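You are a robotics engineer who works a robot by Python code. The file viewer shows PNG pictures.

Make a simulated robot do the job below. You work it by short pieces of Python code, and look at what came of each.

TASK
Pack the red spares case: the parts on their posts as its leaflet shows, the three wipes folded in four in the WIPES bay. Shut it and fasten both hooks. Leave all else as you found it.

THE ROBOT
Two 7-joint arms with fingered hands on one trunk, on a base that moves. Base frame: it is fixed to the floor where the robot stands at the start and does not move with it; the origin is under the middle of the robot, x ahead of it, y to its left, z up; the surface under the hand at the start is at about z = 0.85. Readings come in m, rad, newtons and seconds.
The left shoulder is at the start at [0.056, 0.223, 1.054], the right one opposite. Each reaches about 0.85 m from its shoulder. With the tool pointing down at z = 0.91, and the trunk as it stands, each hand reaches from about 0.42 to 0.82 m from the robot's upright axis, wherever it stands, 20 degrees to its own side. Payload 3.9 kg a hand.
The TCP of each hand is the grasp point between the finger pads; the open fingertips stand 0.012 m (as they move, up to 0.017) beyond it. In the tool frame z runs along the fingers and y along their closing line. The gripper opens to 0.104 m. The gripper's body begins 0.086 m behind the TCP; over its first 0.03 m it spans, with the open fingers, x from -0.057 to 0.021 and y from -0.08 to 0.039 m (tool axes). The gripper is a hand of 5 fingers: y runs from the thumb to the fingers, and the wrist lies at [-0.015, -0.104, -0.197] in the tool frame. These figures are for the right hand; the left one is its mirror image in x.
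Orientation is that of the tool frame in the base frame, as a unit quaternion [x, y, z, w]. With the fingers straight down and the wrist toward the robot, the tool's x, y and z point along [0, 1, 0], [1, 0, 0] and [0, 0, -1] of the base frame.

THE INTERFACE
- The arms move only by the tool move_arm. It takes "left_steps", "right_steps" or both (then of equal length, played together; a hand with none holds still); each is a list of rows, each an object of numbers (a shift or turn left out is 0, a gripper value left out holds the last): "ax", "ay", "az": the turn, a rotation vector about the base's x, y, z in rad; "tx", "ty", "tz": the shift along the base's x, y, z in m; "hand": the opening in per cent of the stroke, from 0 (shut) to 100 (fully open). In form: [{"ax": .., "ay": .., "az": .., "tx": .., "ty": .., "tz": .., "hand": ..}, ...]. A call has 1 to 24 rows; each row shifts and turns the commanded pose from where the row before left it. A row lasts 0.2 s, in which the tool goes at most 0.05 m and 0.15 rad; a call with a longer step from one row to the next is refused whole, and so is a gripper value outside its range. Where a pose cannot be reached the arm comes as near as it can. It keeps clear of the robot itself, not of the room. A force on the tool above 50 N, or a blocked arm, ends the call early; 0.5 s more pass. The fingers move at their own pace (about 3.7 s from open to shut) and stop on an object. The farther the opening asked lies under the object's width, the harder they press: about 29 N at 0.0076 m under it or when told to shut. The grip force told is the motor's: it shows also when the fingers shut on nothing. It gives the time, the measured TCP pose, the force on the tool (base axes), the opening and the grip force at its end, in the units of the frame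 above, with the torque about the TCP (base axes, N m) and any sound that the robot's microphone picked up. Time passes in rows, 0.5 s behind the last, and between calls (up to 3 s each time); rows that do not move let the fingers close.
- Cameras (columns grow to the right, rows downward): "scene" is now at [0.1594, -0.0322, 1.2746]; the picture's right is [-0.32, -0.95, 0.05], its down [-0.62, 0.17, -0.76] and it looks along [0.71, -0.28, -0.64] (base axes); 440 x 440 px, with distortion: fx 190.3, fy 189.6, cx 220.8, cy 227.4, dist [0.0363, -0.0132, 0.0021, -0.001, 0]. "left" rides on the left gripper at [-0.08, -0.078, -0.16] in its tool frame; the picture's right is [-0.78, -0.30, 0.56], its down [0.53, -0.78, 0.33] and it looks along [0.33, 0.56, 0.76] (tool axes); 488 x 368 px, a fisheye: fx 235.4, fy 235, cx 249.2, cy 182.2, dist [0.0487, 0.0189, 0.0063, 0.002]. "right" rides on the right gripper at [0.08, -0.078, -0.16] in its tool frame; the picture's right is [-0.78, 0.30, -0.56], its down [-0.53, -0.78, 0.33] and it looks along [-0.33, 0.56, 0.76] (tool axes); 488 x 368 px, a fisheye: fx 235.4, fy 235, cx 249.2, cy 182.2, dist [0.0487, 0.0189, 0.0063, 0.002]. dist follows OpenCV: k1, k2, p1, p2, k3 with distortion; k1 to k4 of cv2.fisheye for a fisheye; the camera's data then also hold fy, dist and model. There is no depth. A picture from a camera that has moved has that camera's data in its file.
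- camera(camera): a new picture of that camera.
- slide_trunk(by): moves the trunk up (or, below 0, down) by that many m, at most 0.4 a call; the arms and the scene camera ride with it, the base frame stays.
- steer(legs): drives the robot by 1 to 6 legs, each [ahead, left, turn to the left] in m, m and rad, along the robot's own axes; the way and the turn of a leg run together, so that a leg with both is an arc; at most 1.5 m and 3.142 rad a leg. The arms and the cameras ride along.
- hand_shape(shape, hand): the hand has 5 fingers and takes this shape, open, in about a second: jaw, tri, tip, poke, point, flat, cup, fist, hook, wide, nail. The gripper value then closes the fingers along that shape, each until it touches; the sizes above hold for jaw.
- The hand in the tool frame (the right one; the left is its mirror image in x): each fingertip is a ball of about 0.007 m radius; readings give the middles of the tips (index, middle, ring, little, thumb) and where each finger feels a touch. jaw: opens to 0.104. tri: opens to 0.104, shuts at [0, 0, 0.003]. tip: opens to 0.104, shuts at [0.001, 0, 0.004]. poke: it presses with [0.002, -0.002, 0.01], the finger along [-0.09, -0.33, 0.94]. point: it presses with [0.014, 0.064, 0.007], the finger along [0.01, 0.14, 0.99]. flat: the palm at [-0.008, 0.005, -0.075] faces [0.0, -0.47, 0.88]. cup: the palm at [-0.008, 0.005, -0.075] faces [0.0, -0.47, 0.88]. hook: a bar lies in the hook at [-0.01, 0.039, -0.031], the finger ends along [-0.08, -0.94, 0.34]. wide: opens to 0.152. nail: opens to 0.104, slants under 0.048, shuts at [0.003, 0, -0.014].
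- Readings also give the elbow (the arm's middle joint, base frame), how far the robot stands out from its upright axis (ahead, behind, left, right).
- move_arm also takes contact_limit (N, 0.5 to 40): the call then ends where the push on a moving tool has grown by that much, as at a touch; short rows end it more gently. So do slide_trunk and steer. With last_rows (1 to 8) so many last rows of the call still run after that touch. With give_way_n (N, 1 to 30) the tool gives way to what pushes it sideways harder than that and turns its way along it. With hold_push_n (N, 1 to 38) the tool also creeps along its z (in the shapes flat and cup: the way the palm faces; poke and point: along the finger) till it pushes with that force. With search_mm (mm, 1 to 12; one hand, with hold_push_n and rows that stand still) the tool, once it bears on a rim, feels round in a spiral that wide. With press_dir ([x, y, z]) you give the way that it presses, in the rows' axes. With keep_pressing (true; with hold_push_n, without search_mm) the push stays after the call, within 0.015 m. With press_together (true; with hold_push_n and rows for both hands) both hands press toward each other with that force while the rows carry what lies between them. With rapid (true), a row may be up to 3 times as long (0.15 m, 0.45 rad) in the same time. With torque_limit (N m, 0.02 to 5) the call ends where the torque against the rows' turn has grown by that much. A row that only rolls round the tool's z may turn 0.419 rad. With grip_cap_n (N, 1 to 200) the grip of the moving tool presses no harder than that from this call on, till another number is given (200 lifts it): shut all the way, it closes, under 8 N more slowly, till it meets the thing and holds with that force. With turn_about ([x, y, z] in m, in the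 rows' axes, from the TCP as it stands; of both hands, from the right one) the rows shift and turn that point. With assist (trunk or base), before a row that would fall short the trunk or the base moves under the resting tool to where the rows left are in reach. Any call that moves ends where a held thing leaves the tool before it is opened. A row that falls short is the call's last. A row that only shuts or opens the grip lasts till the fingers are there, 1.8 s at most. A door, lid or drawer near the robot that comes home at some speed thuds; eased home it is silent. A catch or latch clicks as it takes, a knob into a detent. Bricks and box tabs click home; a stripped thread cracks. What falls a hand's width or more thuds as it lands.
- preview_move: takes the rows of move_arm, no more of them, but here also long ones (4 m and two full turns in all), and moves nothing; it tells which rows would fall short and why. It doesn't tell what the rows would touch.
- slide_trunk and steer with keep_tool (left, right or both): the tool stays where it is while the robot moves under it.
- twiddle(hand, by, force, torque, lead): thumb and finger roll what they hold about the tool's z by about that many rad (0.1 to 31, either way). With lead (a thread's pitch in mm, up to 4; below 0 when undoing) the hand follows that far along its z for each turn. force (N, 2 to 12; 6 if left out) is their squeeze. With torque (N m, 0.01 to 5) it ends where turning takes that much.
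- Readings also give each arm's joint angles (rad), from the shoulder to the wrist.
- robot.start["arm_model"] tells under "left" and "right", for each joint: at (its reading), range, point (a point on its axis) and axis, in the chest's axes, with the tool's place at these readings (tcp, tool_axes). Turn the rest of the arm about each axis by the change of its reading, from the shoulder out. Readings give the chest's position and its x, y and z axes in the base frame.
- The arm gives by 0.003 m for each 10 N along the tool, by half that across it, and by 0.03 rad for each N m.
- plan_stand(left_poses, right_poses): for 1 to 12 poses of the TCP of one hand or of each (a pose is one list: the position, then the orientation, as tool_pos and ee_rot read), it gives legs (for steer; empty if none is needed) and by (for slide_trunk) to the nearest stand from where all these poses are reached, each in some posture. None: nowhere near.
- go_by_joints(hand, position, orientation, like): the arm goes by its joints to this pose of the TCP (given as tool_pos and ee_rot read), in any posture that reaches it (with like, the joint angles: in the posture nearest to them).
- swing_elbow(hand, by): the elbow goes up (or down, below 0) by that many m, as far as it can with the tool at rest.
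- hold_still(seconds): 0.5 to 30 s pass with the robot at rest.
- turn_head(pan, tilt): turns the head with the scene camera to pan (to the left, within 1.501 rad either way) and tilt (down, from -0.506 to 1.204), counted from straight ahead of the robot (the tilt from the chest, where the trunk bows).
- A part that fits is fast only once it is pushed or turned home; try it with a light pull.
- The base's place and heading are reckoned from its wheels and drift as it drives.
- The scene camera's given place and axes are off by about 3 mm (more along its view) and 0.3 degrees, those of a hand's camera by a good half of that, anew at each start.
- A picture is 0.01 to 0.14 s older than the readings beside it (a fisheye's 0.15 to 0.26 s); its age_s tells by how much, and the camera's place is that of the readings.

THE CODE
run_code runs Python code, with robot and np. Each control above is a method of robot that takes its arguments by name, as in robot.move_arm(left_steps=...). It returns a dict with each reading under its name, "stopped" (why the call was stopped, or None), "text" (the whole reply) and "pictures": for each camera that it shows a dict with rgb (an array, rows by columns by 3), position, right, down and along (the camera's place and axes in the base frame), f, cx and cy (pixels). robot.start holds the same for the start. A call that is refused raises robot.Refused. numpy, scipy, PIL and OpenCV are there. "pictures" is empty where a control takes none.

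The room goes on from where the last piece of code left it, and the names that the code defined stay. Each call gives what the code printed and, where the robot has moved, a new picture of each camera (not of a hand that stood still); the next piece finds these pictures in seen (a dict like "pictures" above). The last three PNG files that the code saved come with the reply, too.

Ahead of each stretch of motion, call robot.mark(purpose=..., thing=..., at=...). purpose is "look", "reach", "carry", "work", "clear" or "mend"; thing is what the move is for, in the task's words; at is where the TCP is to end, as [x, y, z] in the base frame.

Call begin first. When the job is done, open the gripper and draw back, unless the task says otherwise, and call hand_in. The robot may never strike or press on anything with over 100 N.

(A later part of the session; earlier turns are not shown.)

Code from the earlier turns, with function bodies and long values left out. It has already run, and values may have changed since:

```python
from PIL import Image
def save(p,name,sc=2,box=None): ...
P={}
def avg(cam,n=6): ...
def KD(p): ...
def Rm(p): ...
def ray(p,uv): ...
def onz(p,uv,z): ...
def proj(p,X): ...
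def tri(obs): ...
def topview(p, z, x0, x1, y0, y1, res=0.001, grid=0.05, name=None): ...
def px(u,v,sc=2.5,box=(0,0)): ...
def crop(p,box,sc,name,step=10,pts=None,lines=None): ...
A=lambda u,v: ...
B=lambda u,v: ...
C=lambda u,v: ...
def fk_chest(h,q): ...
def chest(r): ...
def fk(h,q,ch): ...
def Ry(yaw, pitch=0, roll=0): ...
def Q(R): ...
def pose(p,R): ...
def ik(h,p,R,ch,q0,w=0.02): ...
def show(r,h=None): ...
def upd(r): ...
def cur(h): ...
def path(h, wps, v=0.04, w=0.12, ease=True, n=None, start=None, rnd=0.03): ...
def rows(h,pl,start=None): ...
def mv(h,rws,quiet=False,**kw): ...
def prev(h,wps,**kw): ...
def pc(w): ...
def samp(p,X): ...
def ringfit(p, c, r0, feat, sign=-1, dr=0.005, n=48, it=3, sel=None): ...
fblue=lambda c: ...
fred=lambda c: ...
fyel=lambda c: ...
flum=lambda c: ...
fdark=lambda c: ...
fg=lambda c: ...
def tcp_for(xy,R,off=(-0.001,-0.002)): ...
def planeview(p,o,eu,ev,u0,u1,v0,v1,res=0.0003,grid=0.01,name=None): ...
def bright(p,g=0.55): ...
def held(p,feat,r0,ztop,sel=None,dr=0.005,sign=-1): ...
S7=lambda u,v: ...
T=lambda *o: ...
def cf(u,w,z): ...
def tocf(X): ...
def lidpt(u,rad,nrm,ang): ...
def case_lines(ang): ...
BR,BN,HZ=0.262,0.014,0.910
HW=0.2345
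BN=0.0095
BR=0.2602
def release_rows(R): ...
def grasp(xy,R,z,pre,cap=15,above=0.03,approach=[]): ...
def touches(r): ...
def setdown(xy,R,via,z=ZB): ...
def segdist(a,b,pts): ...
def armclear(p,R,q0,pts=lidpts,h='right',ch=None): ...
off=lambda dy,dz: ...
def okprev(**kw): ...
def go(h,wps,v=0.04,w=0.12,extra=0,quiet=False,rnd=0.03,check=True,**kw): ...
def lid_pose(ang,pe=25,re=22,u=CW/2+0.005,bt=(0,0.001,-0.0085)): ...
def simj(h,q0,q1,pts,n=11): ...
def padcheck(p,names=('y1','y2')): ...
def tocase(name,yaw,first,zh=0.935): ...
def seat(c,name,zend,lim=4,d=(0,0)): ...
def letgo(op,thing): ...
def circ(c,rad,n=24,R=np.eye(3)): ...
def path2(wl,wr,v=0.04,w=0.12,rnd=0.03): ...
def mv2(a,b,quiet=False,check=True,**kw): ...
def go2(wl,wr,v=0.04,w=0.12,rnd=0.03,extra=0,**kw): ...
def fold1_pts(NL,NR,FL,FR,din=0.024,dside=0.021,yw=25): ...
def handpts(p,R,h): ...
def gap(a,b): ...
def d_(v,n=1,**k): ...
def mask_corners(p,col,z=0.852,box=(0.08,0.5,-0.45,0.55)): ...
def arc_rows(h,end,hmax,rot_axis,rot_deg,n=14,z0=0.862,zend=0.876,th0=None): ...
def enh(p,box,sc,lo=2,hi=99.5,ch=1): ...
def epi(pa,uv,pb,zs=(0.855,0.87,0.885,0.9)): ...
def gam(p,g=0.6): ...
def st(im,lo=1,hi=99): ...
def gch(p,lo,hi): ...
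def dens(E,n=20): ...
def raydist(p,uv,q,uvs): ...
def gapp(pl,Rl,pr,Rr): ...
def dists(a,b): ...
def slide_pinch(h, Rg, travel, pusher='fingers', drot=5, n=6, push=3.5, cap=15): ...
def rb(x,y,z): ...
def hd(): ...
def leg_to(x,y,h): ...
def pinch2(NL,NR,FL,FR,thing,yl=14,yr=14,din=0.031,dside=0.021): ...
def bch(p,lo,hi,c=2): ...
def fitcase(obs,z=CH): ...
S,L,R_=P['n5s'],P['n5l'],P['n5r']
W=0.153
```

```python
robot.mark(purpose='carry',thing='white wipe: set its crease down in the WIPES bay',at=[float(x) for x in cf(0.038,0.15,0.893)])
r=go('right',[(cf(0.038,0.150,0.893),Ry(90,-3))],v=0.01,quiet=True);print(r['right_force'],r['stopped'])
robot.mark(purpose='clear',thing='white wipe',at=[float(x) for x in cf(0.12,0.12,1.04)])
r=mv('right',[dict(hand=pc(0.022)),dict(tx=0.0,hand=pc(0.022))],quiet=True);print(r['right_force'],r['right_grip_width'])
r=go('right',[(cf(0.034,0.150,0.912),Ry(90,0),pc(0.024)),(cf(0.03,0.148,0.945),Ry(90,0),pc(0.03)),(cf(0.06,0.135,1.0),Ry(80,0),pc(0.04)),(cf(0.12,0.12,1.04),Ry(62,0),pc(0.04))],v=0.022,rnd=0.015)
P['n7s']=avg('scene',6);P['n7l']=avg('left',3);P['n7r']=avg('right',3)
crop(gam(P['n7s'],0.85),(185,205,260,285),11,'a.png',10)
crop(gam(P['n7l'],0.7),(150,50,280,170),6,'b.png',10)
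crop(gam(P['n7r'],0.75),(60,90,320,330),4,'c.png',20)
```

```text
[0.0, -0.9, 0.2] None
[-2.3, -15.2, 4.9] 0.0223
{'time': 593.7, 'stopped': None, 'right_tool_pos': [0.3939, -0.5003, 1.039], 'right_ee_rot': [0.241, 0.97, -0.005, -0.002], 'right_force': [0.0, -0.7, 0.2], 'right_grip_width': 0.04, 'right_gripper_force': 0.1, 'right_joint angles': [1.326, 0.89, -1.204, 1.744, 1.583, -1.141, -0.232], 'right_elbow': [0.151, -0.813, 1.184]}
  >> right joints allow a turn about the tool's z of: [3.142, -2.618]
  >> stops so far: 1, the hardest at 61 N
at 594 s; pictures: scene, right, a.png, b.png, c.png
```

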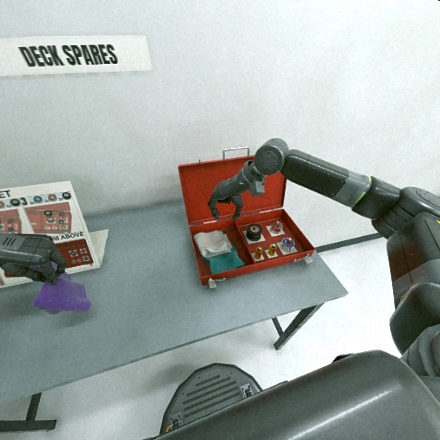

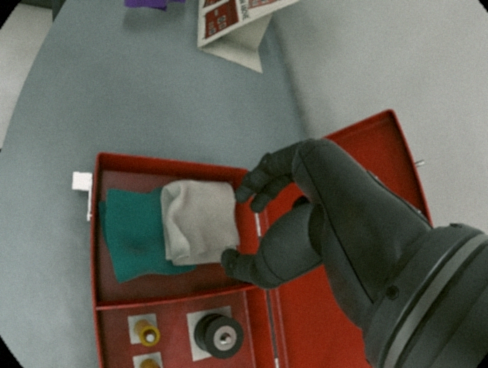

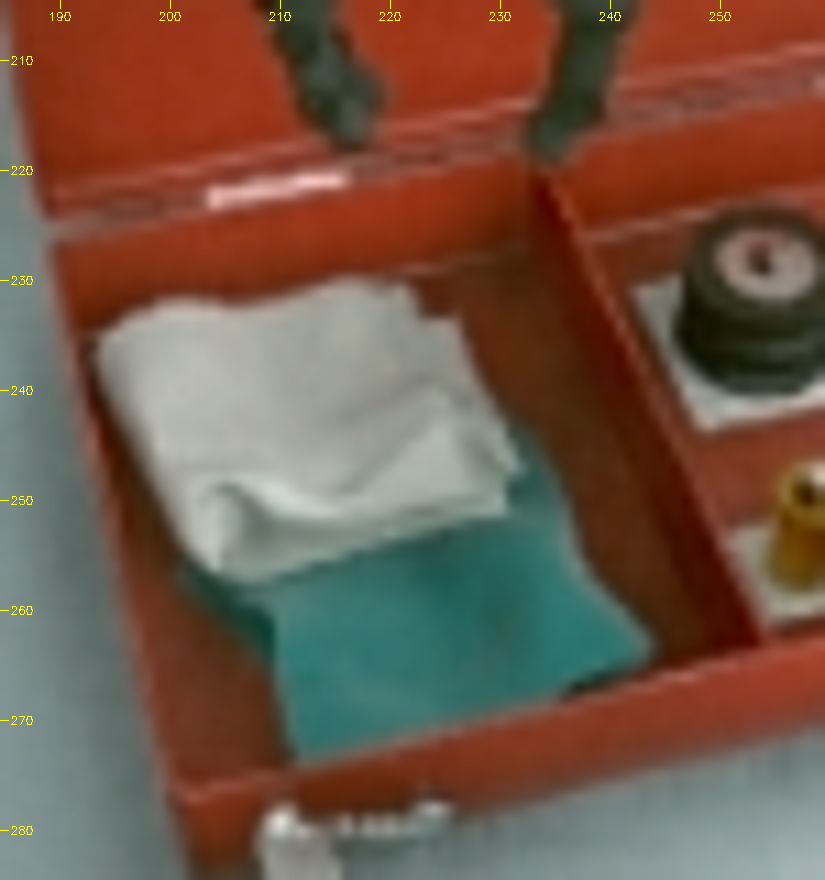

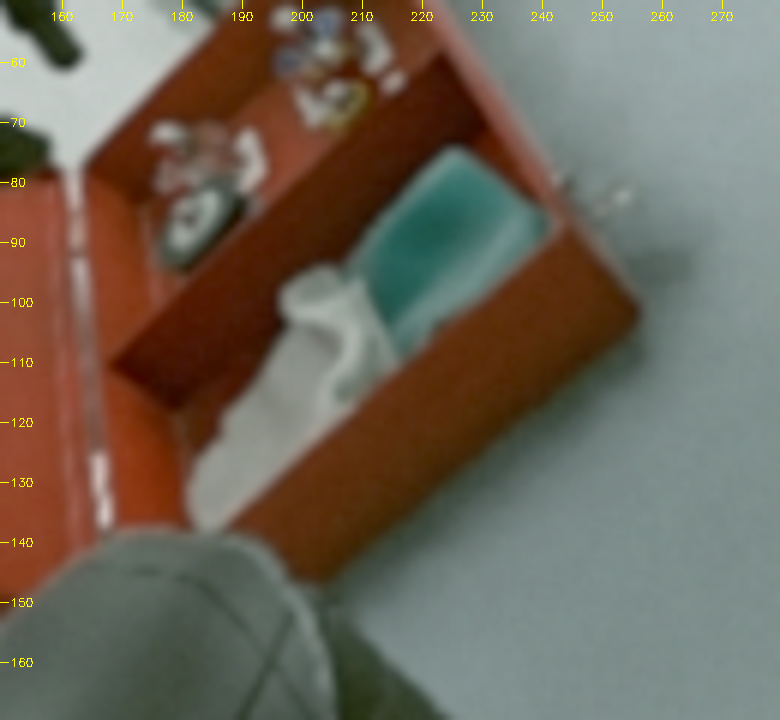

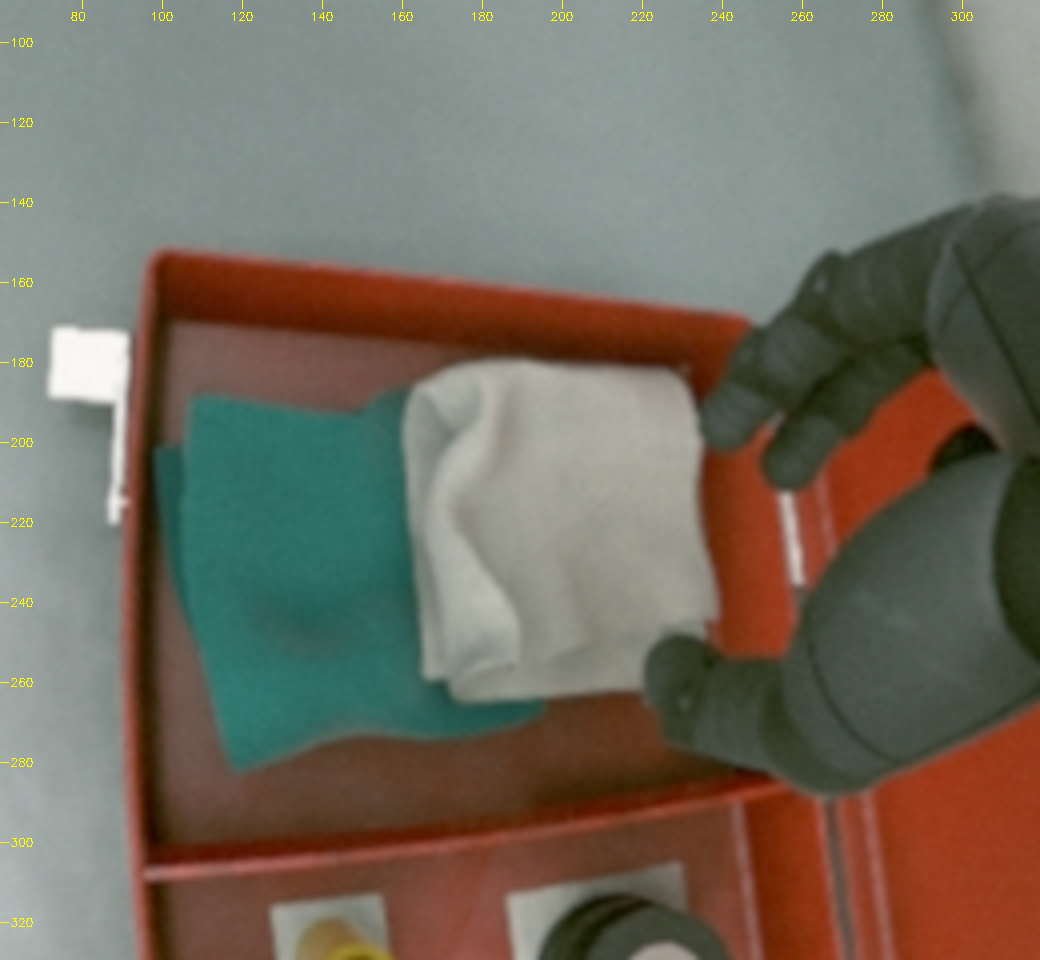

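```python
S,L,R_=P['n7s'],P['n7l'],P['n7r']
crop(S,(170,135,325,300),6,'a.png',10,lines=case_lines(103))
crop(R_,(60,80,440,368),2.6,'b.png',20,lines=case_lines(103))
im1=crop(gam(S,0.7),(20,255,110,330),6,None,10);im2=crop(gam(L,0.7),(200,180,380,330),3,None,20)
Image.fromarray(np.hstack([im1,im2])).save('c.png')
print(lid_pose(103),HW,HZ,BR,BN)
```

```text
(array([ 0.5793, -0.5882,  1.1527]), array([[-0.0415,  0.9956,  0.0838],
       [ 0.9954,  0.0339,  0.0901],
       [ 0.0868,  0.0872, -0.9924]])) 0.2345 0.91 0.2602 0.0095
at 594 s; pictures: a.png, b.png, c.png
```

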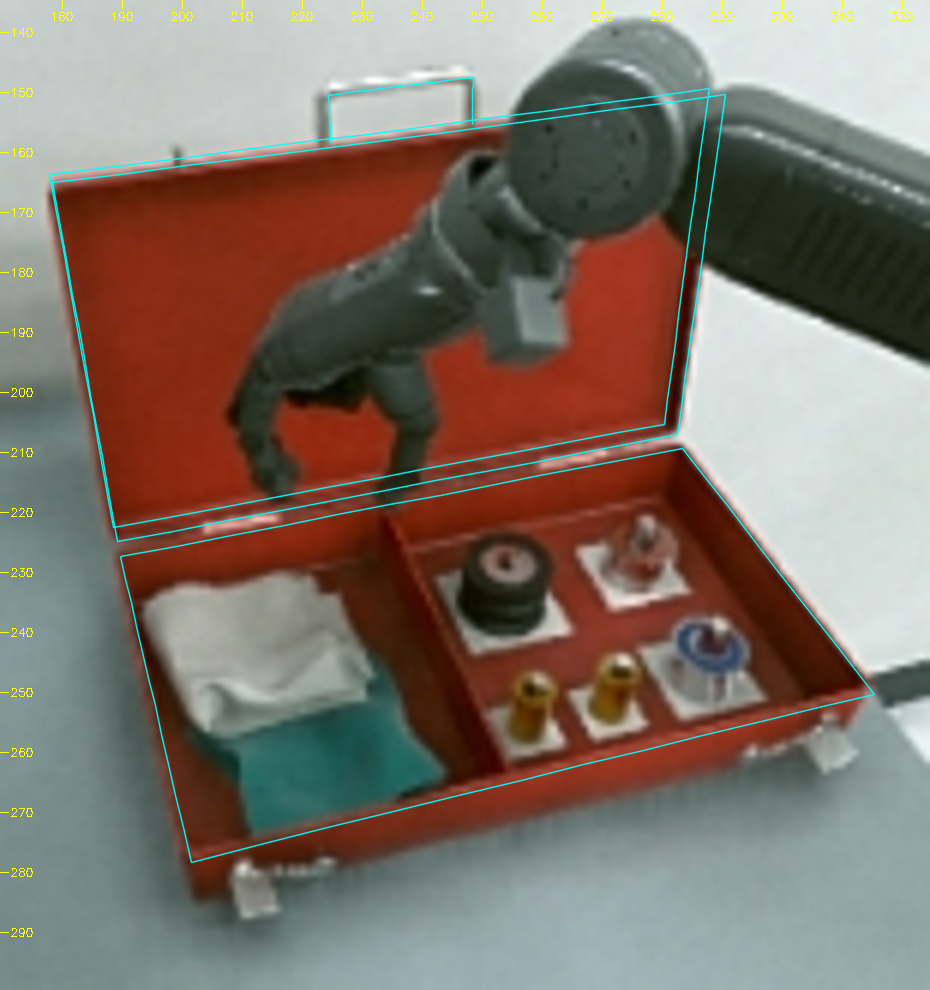

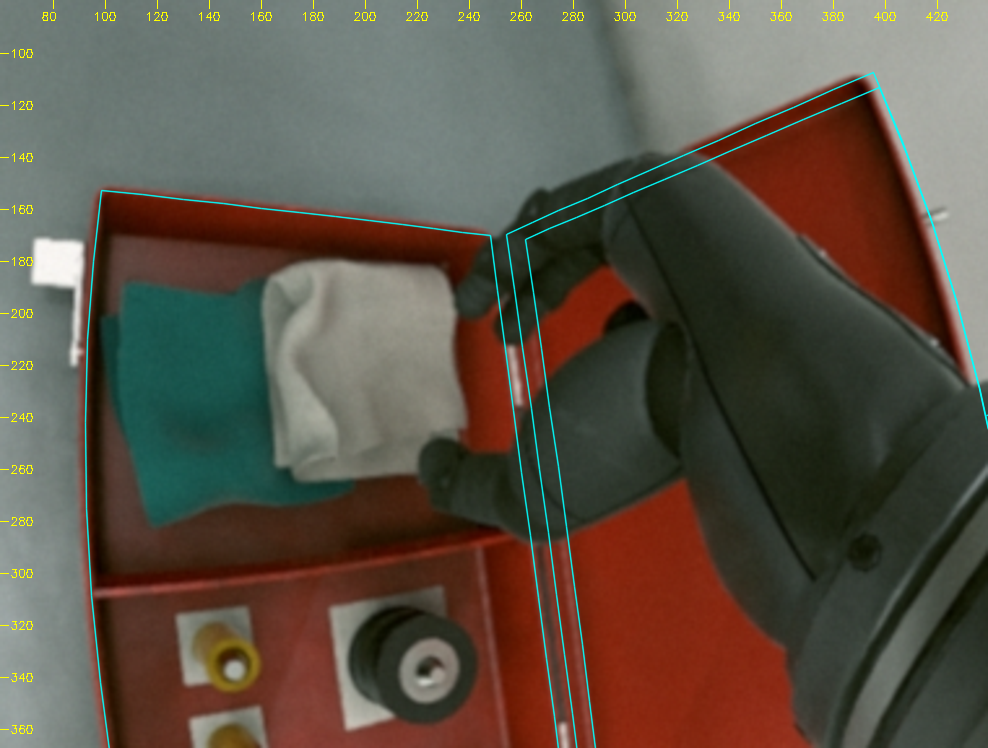

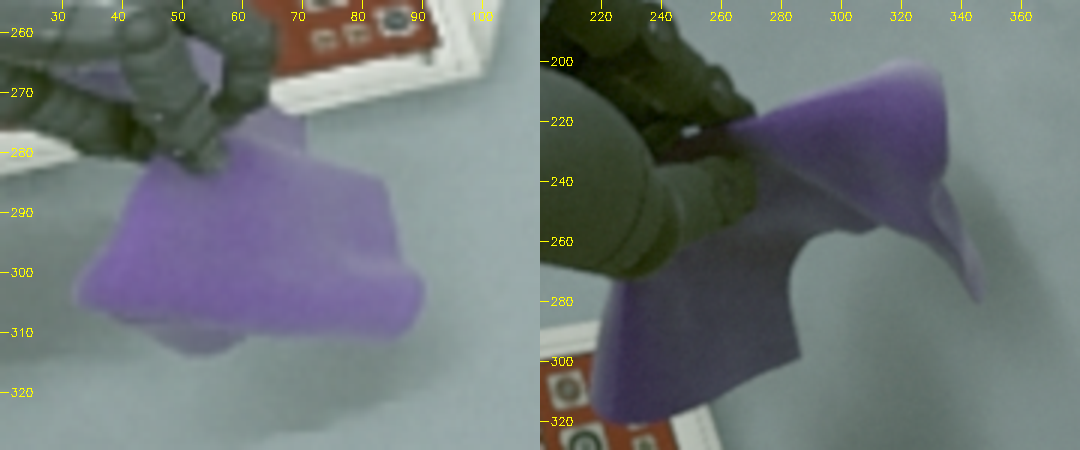

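```python
p0,R0=lid_pose(103)
WP=0.085
robot.mark(purpose='carry',thing='purple wipe to the WIPES bay (right hand goes toward the lid handle)',at=[float(x) for x in cf(-0.075,WP,1.004)])
a,b=path2([(cf(-0.2,0.055,1.028),Ry(-90,0)),(cf(-0.075,WP,1.004),Ry(-90,0))],[(np.array([0.44,-0.56,1.16]),Ry(25,3,3),pc(0.04)),(p0+[-0.06,0,0.048],R0,pc(0.04))],v=0.03)
g=gap(a,b);print(len(a),g);assert g.min()>0.01
r=mv2(a,b)
P['n8s']=avg('scene',6);P['n8l']=avg('left',3);P['n8r']=avg('right',3)
crop(gam(P['n8s'],0.8),(130,205,260,305),7,'a.png',10)
crop(gam(P['n8l'],0.7),(170,60,400,340),3.4,'b.png',20)
crop(gam(P['n8r'],0.75),(0,0,488,368),2,'c.png',50,lines=case_lines(103))
```

```text
11 [0.363 0.353 0.345 0.338 0.331 0.324 0.312 0.301 0.292 0.286 0.284]
{'time': 597.2, 'stopped': None, 'left_tool_pos': [0.3531, -0.3136, 1.0034], 'left_ee_rot': [0.998, 0.018, 0.043, 0.043], 'left_force': [0.0, 0.2, -0.5], 'left_grip_width': 0.0, 'left_gripper_force': 11.7, 'left_joint angles': [0.949, 0.41, -0.775, 1.667, 1.382, -1.429, -0.681], 'left_elbow': [0.145, -0.005, 1.063], 'right_tool_pos': [0.5192, -0.588, 1.2012], 'right_ee_rot': [0.692, 0.719, 0.064, 0.0], 'right_force': [0.1, -0.7, 0.3], 'right_grip_width': 0.04, 'right_gripper_force': 0.1, 'right_joint angles': [1.674, 0.796, -1.213, 1.44, 1.196, -1.36, 0.663], 'right_elbow': [0.176, -0.789, 1.261]}
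  >> left joints allow a turn about the tool's z of: [2.443, -1.92]
  >> right joints allow a turn about the tool's z of: [1.92, -1.396]
  >> stops so far: 1, the hardest at 61 N
at 598 s; pictures: scene, right, left, a.png, b.png, c.png
```

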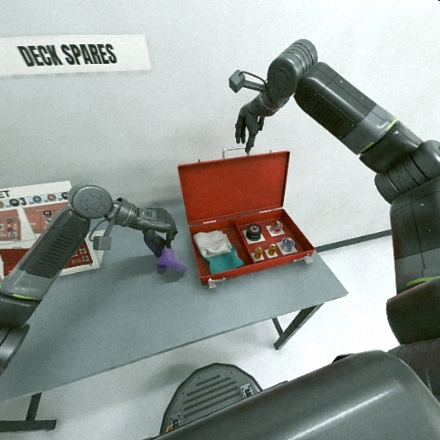

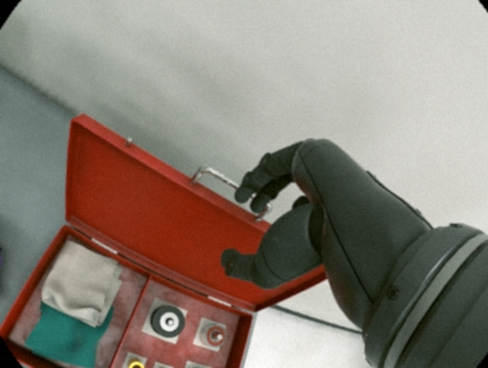

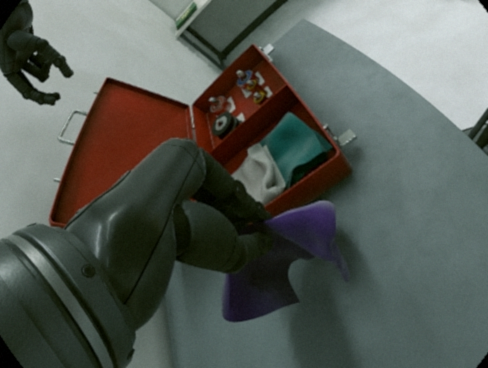

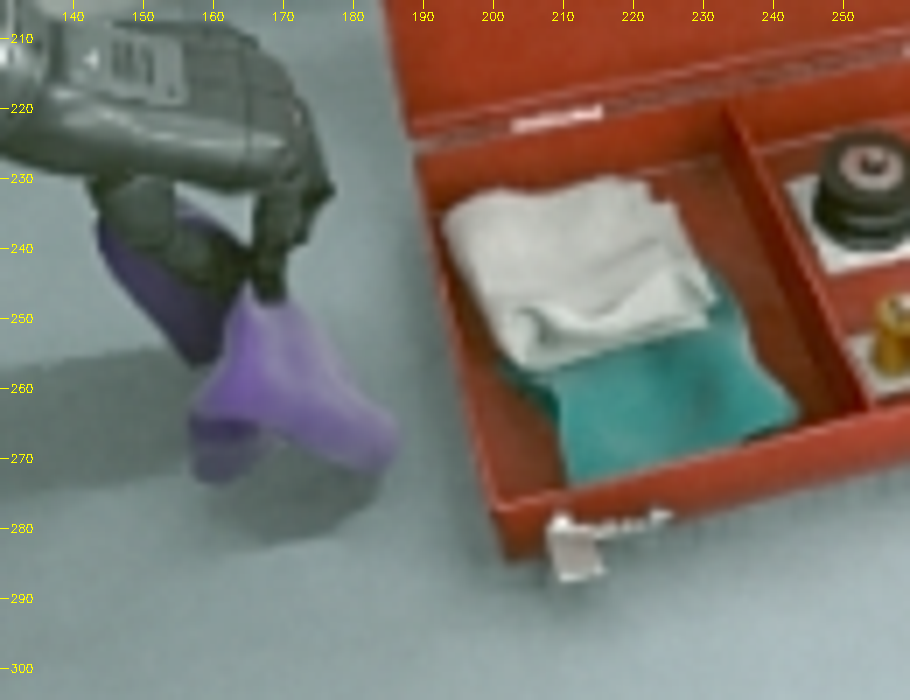

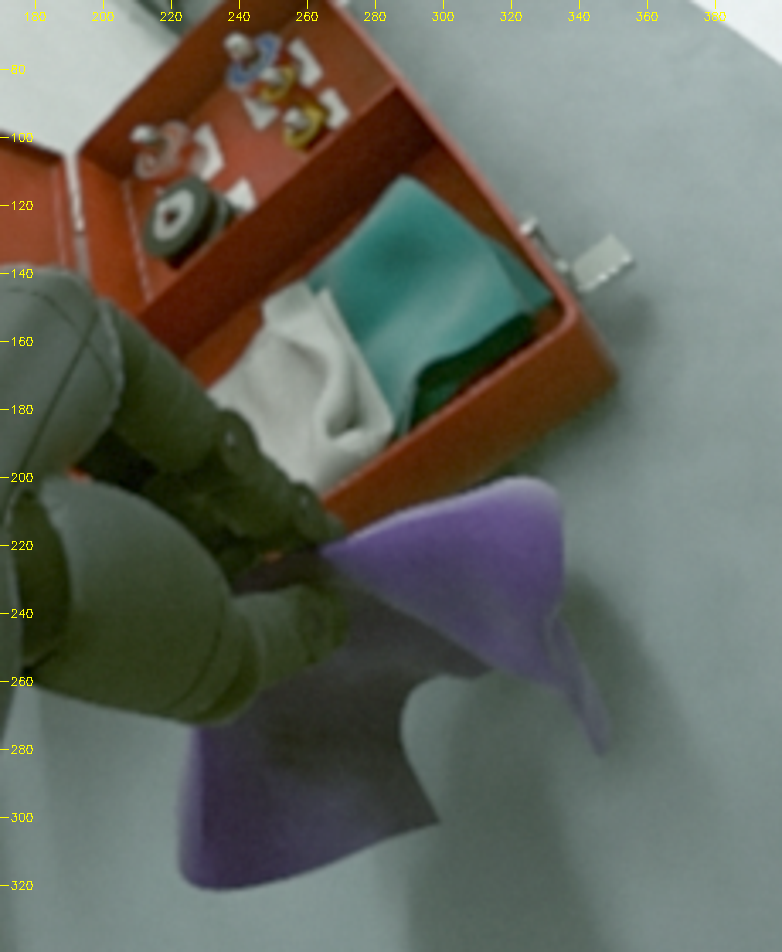

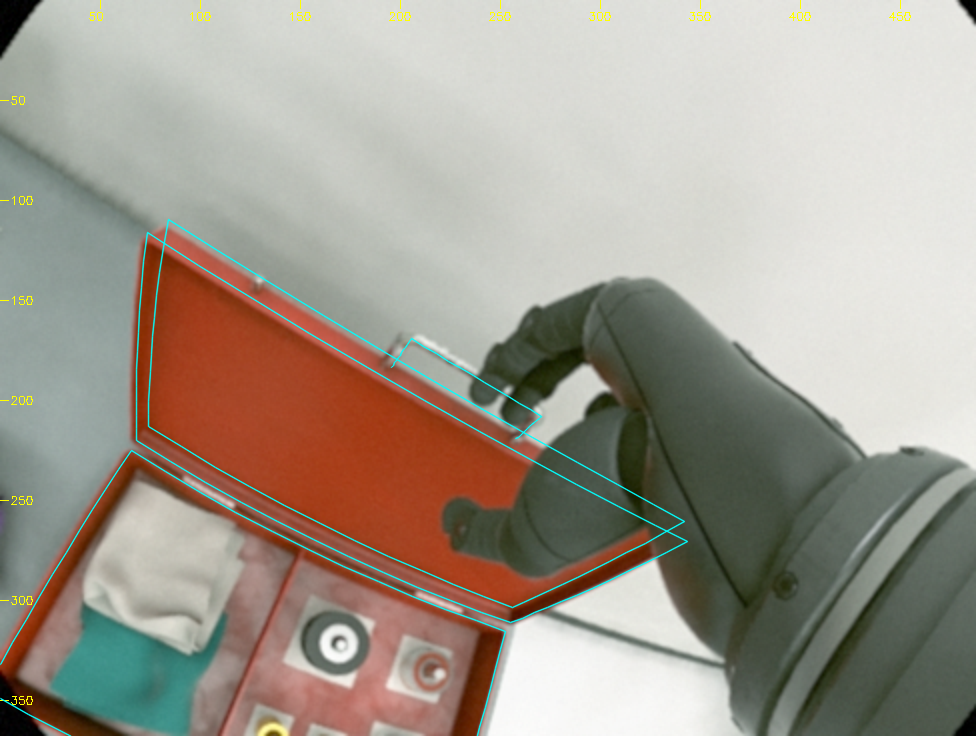

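```python
R0=np.array([[0,1,0],[1,0,0],[0,0,-1.]])
print(Ry(0,0),Ry(-90,0),cur('left')[1])
S,L,R_=P['n8s'],P['n8l'],P['n8r']
print(tocf(cur('left')[0]))
for n,o in dict(A=[(L,(329,205)),(S,(160,264))],A2=[(L,(332,245)),(S,(157,265))],C=[(L,(347,282)),(S,(158,272))],D=[(L,(226,319)),(S,(144,238))],F=[(L,(299,301)),(S,(158,257))],whitetop=[(S,(225,243.5)),(R_,(103,308)),(L,(250,150))]).items():
    q,e=tri(o);print(n,np.round(tocf(q),3),e)
print([np.round(tocf(onz(S,(184,269),z)),3) for z in (0.885,0.9,0.915)])
```

```text
[[ 0.  1.  0.]
 [ 1.  0.  0.]
 [ 0.  0. -1.]] [[ 1.  0.  0.]
 [ 0. -1.  0.]
 [ 0.  0. -1.]] [[ 0.9957  0.0322  0.0874]
 [ 0.0396 -0.9957 -0.0843]
 [ 0.0843  0.0874 -0.9926]]
[-0.0763  0.0852  1.0034]
A [-0.099  0.019  1.006] [array([3.2, 0.5]), array([ 0.4, -0.8])]
A2 [-0.114  0.039  0.975] [array([1. , 0.3]), array([ 0.1, -0.3])]
C [-0.131  0.066  0.893] [array([-2.6, -1.1]), array([-0.6,  0.8])]
D [-0.141  0.124  1.011] [array([ 4.8, -1.3]), array([-0.3, -1.2])]
F [-0.128  0.131  0.887] [array([-1.8, -0.4]), array([-0.3,  0.6])]
whitetop [0.124 0.127 0.888] [array([ 2.2, -0.4]), array([-3.5,  1.6]), array([-1.7,  4.1])]
[array([-0.047,  0.062,  0.885]), array([-0.046,  0.053,  0.9  ]), array([-0.045,  0.043,  0.915])]
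at 598 s; pictures: none, as the robot has not moved
```

```python
robot.mark(purpose='carry',thing='purple wipe into the WIPES bay',at=[float(x) for x in cf(0.15,WP,0.93)])
r=go('left',[(cf(-0.035,WP,0.994),Ry(-88,-16)),(cf(0.02,WP,0.976),Ry(-88,-28)),(cf(0.06,WP,0.960),Ry(-88,-28))],v=0.016,w=0.1,rnd=0.02)
P['n9s']=avg('scene',6);P['n9l']=avg('left',3);P['n9r']=avg('right',3)
crop(gam(P['n9s'],0.8),(150,205,260,305),8,'a.png',10)
crop(gam(P['n9l'],0.7),(170,100,420,368),3.4,'b.png',20)
crop(gam(P['n9r'],0.75),(0,200,200,368),4.5,'c.png',20)
```

```text
{'time': 600.5, 'stopped': None, 'left_tool_pos': [0.3578, -0.4502, 0.9603], 'left_ee_rot': [0.97, 0.018, -0.004, -0.243], 'left_force': [-0.2, 0.3, -0.1], 'left_grip_width': 0.0, 'left_gripper_force': 11.6, 'left_joint angles': [1.36, -0.155, -1.374, 1.026, 1.33, -1.508, -0.443], 'left_elbow': [0.214, -0.189, 1.167]}
  >> left joints allow a turn about the tool's z of: [0.524, -1.745]
  >> stops so far: 1, the hardest at 61 N
at 601 s; pictures: scene, left, a.png, b.png, c.png
```

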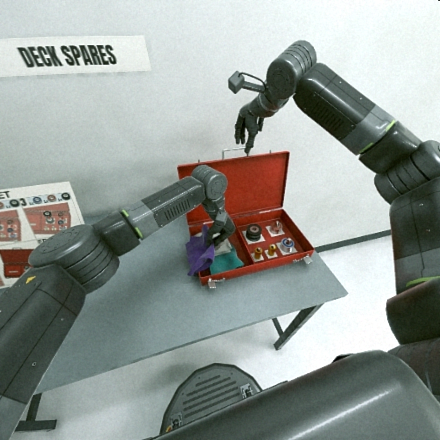

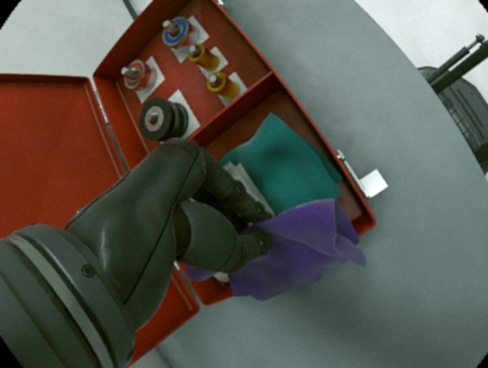

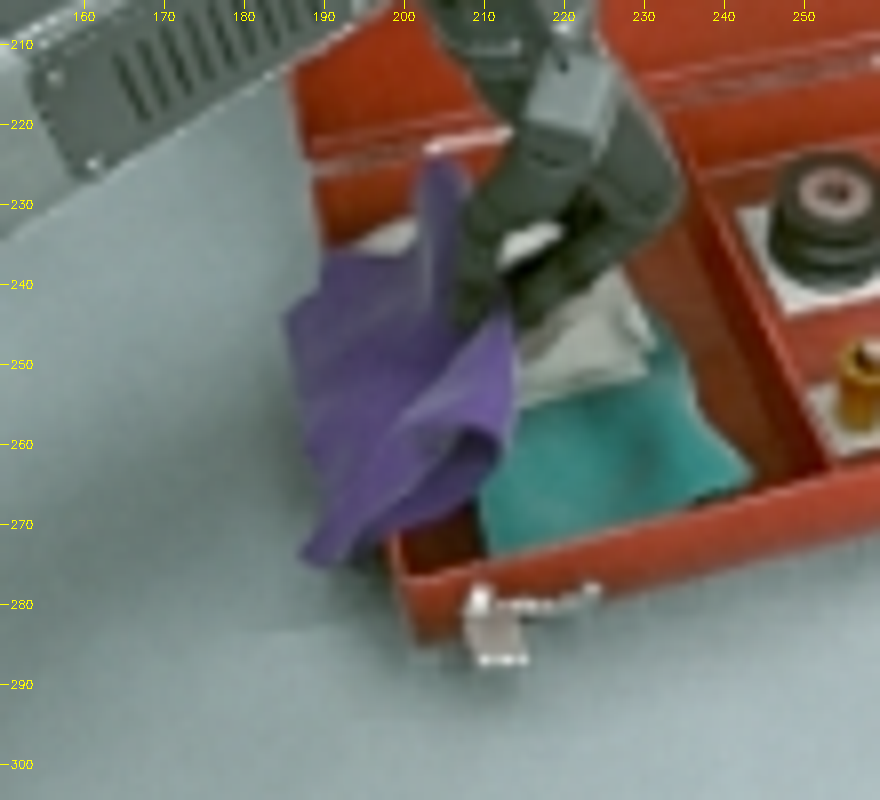

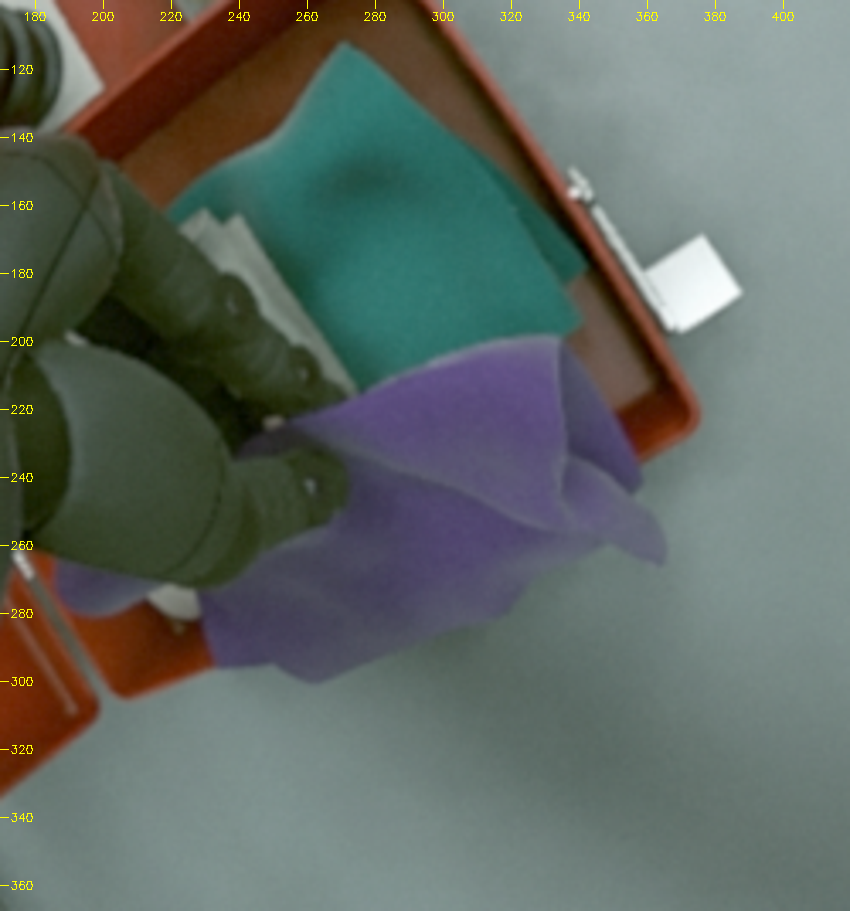

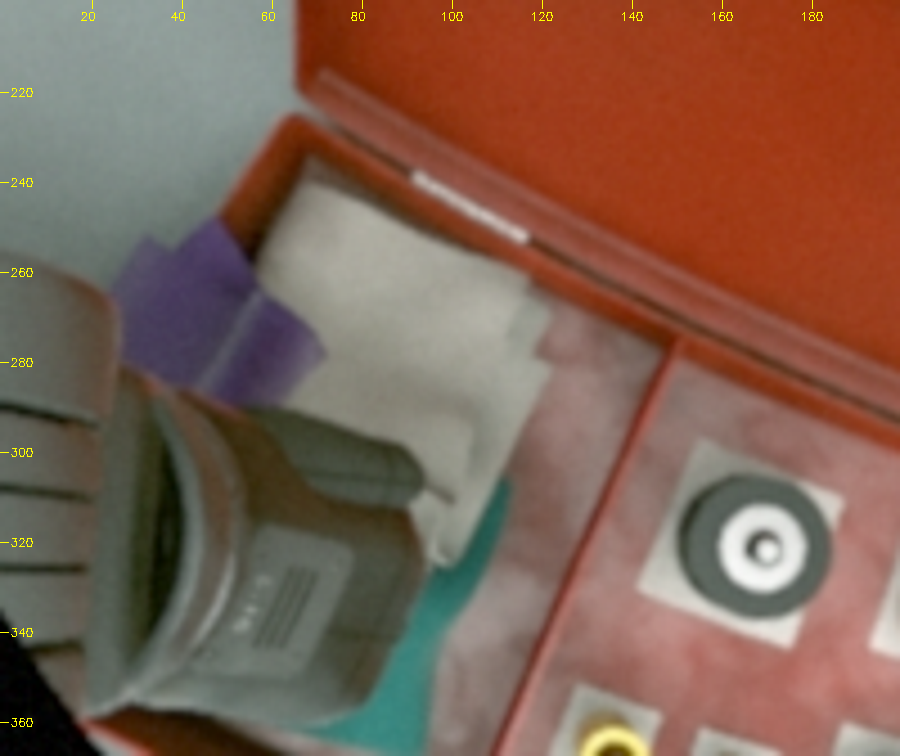

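```python
r=go('left',[(cf(0.10,WP,0.940),Ry(-88,-22)),(cf(0.138,WP,0.922),Ry(-88,-14))],v=0.013,w=0.1,rnd=0.02)
P['n10s']=avg('scene',6);P['n10l']=avg('left',3);P['n10r']=avg('right',3)
crop(gam(P['n10s'],0.8),(170,205,270,295),9,'a.png',10)
crop(gam(P['n10l'],0.7),(170,120,430,368),3.6,'b.png',20)
crop(gam(P['n10r'],0.75),(0,200,200,368),4.5,'c.png',20)
```

```text
{'time': 603.2, 'stopped': None, 'left_tool_pos': [0.3604, -0.528, 0.9209], 'left_ee_rot': [0.992, 0.018, 0.0, -0.121], 'left_force': [-0.1, 0.5, -0.4], 'left_grip_width': 0.0, 'left_gripper_force': 12.0, 'left_joint angles': [1.34, -0.241, -1.503, 0.881, 1.504, -1.159, -0.518], 'left_elbow': [0.206, -0.217, 1.16]}
  >> left joints allow a turn about the tool's z of: [0.349, -1.571]
  >> stops so far: 1, the hardest at 61 N
at 603 s; pictures: scene, left, a.png, b.png, c.png
```

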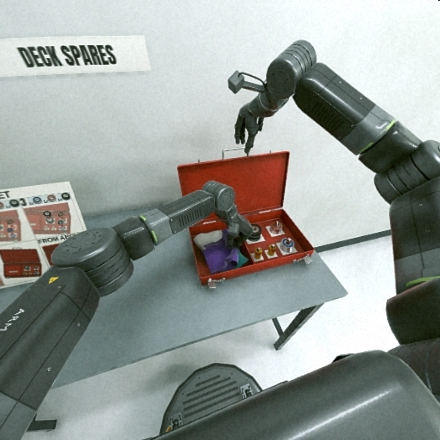

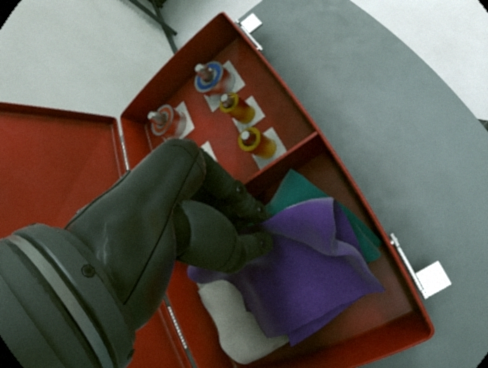

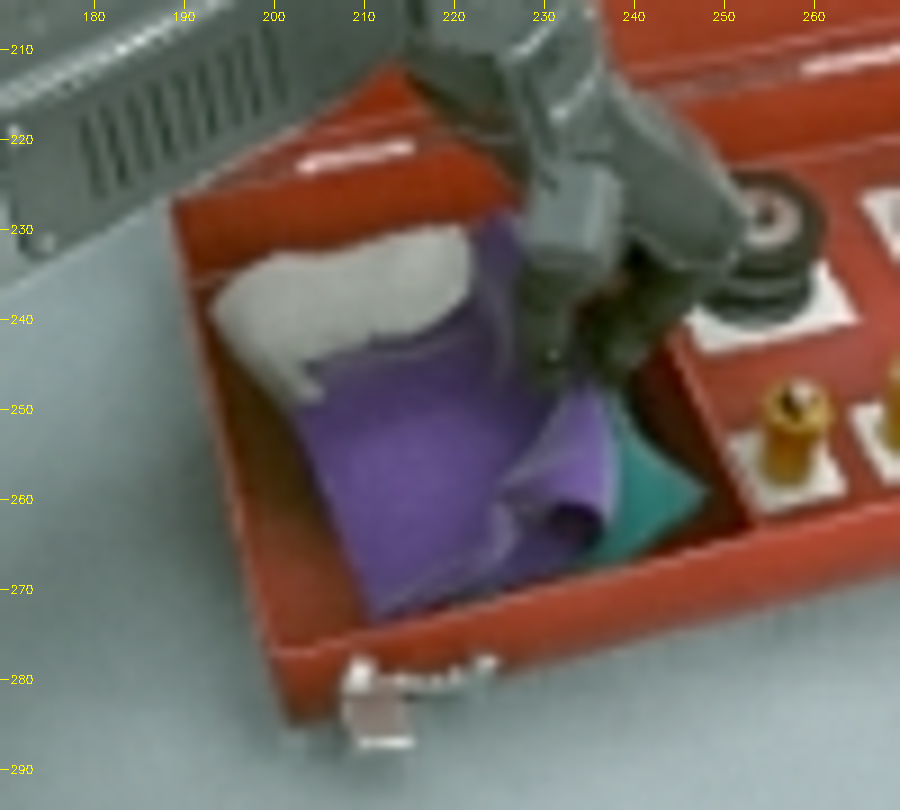

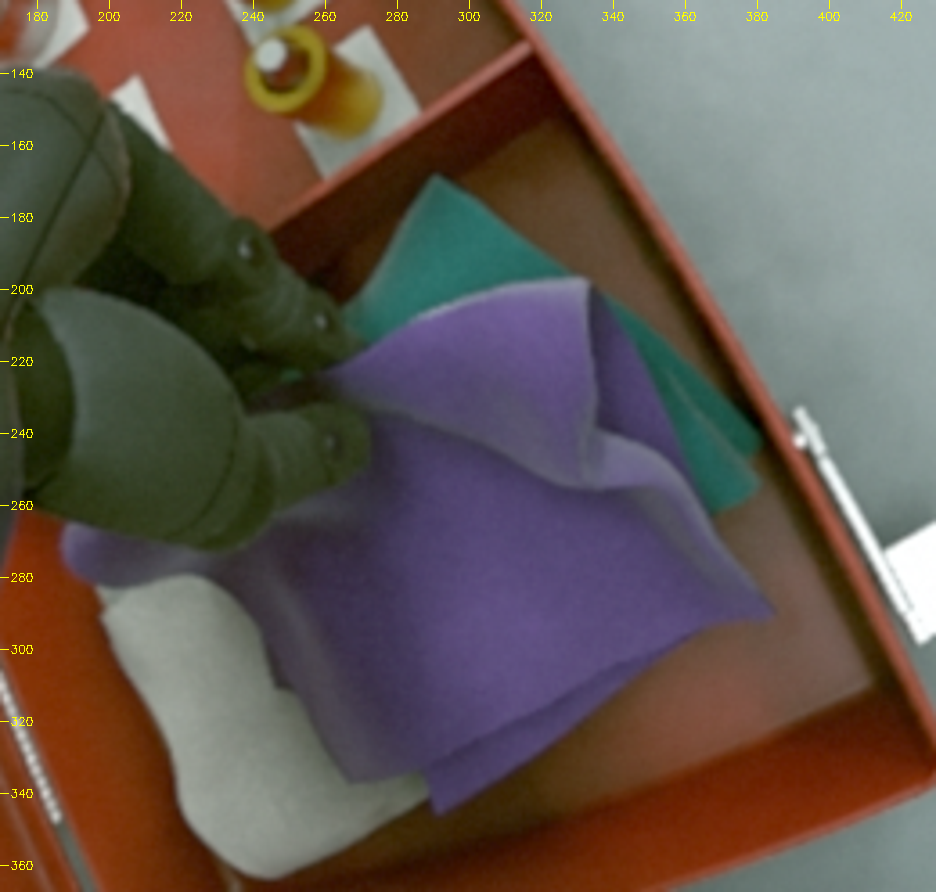

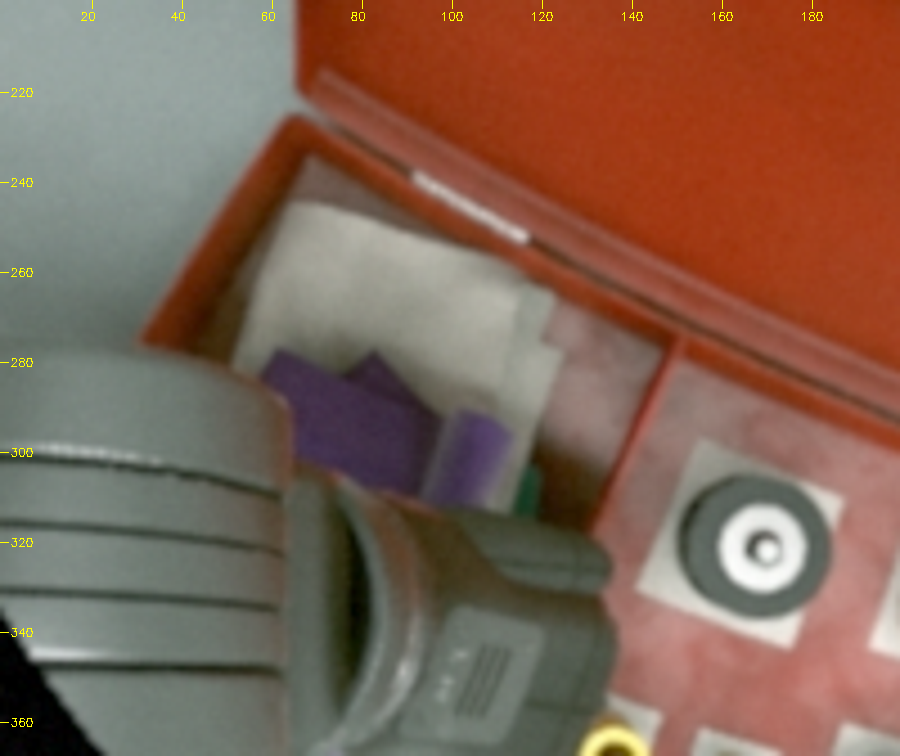

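```python
r=go('left',[(cf(0.139,WP,0.909),Ry(-88,-10))],v=0.008,quiet=True);print(r['left_force'],r['stopped'])
robot.mark(purpose='clear',thing='purple wipe',at=[float(x) for x in cf(0.03,0.03,1.04)])
r=mv('left',[dict(hand=pc(0.024),ty=-0.002,tz=0.002),dict(tx=0.0,hand=pc(0.024))],quiet=True);print(r['left_force'],r['left_grip_width'])
r=go('left',[(cf(0.146,WP,0.94),Ry(-88,-8),pc(0.028)),(cf(0.13,0.075,0.985),Ry(-85,-2),pc(0.03)),(cf(0.02,0.03,1.03),Ry(-70,5),pc(0.03))],v=0.022,rnd=0.015)
P['n11s']=avg('scene',6);P['n11l']=avg('left',3);P['n11r']=avg('right',3)
crop(gam(P['n11s'],0.8),(180,205,270,295),10,'a.png',10)
crop(gam(P['n11l'],0.7),(170,80,400,300),4,'b.png',20)
crop(gam(P['n11r'],0.75),(0,200,200,368),4.5,'c.png',20)
```

```text
[-0.2, 0.3, -0.2] None
[-0.1, 0.9, 0.1] 0.022
{'time': 608.0, 'stopped': None, 'left_tool_pos': [0.301, -0.4114, 1.0296], 'left_ee_rot': [0.984, 0.172, 0.008, 0.044], 'left_force': [0.0, -0.1, -0.4], 'left_grip_width': 0.0288, 'left_gripper_force': 0.0, 'left_joint angles': [1.421, 0.435, -1.431, 1.876, 1.335, -0.955, 0.175], 'left_elbow': [0.191, -0.0, 1.187]}
  >> left joints allow a turn about the tool's z of: [2.967, -2.793]
  >> stops so far: 1, the hardest at 61 N
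at 608 s; pictures: scene, left, a.png, b.png, c.png
```

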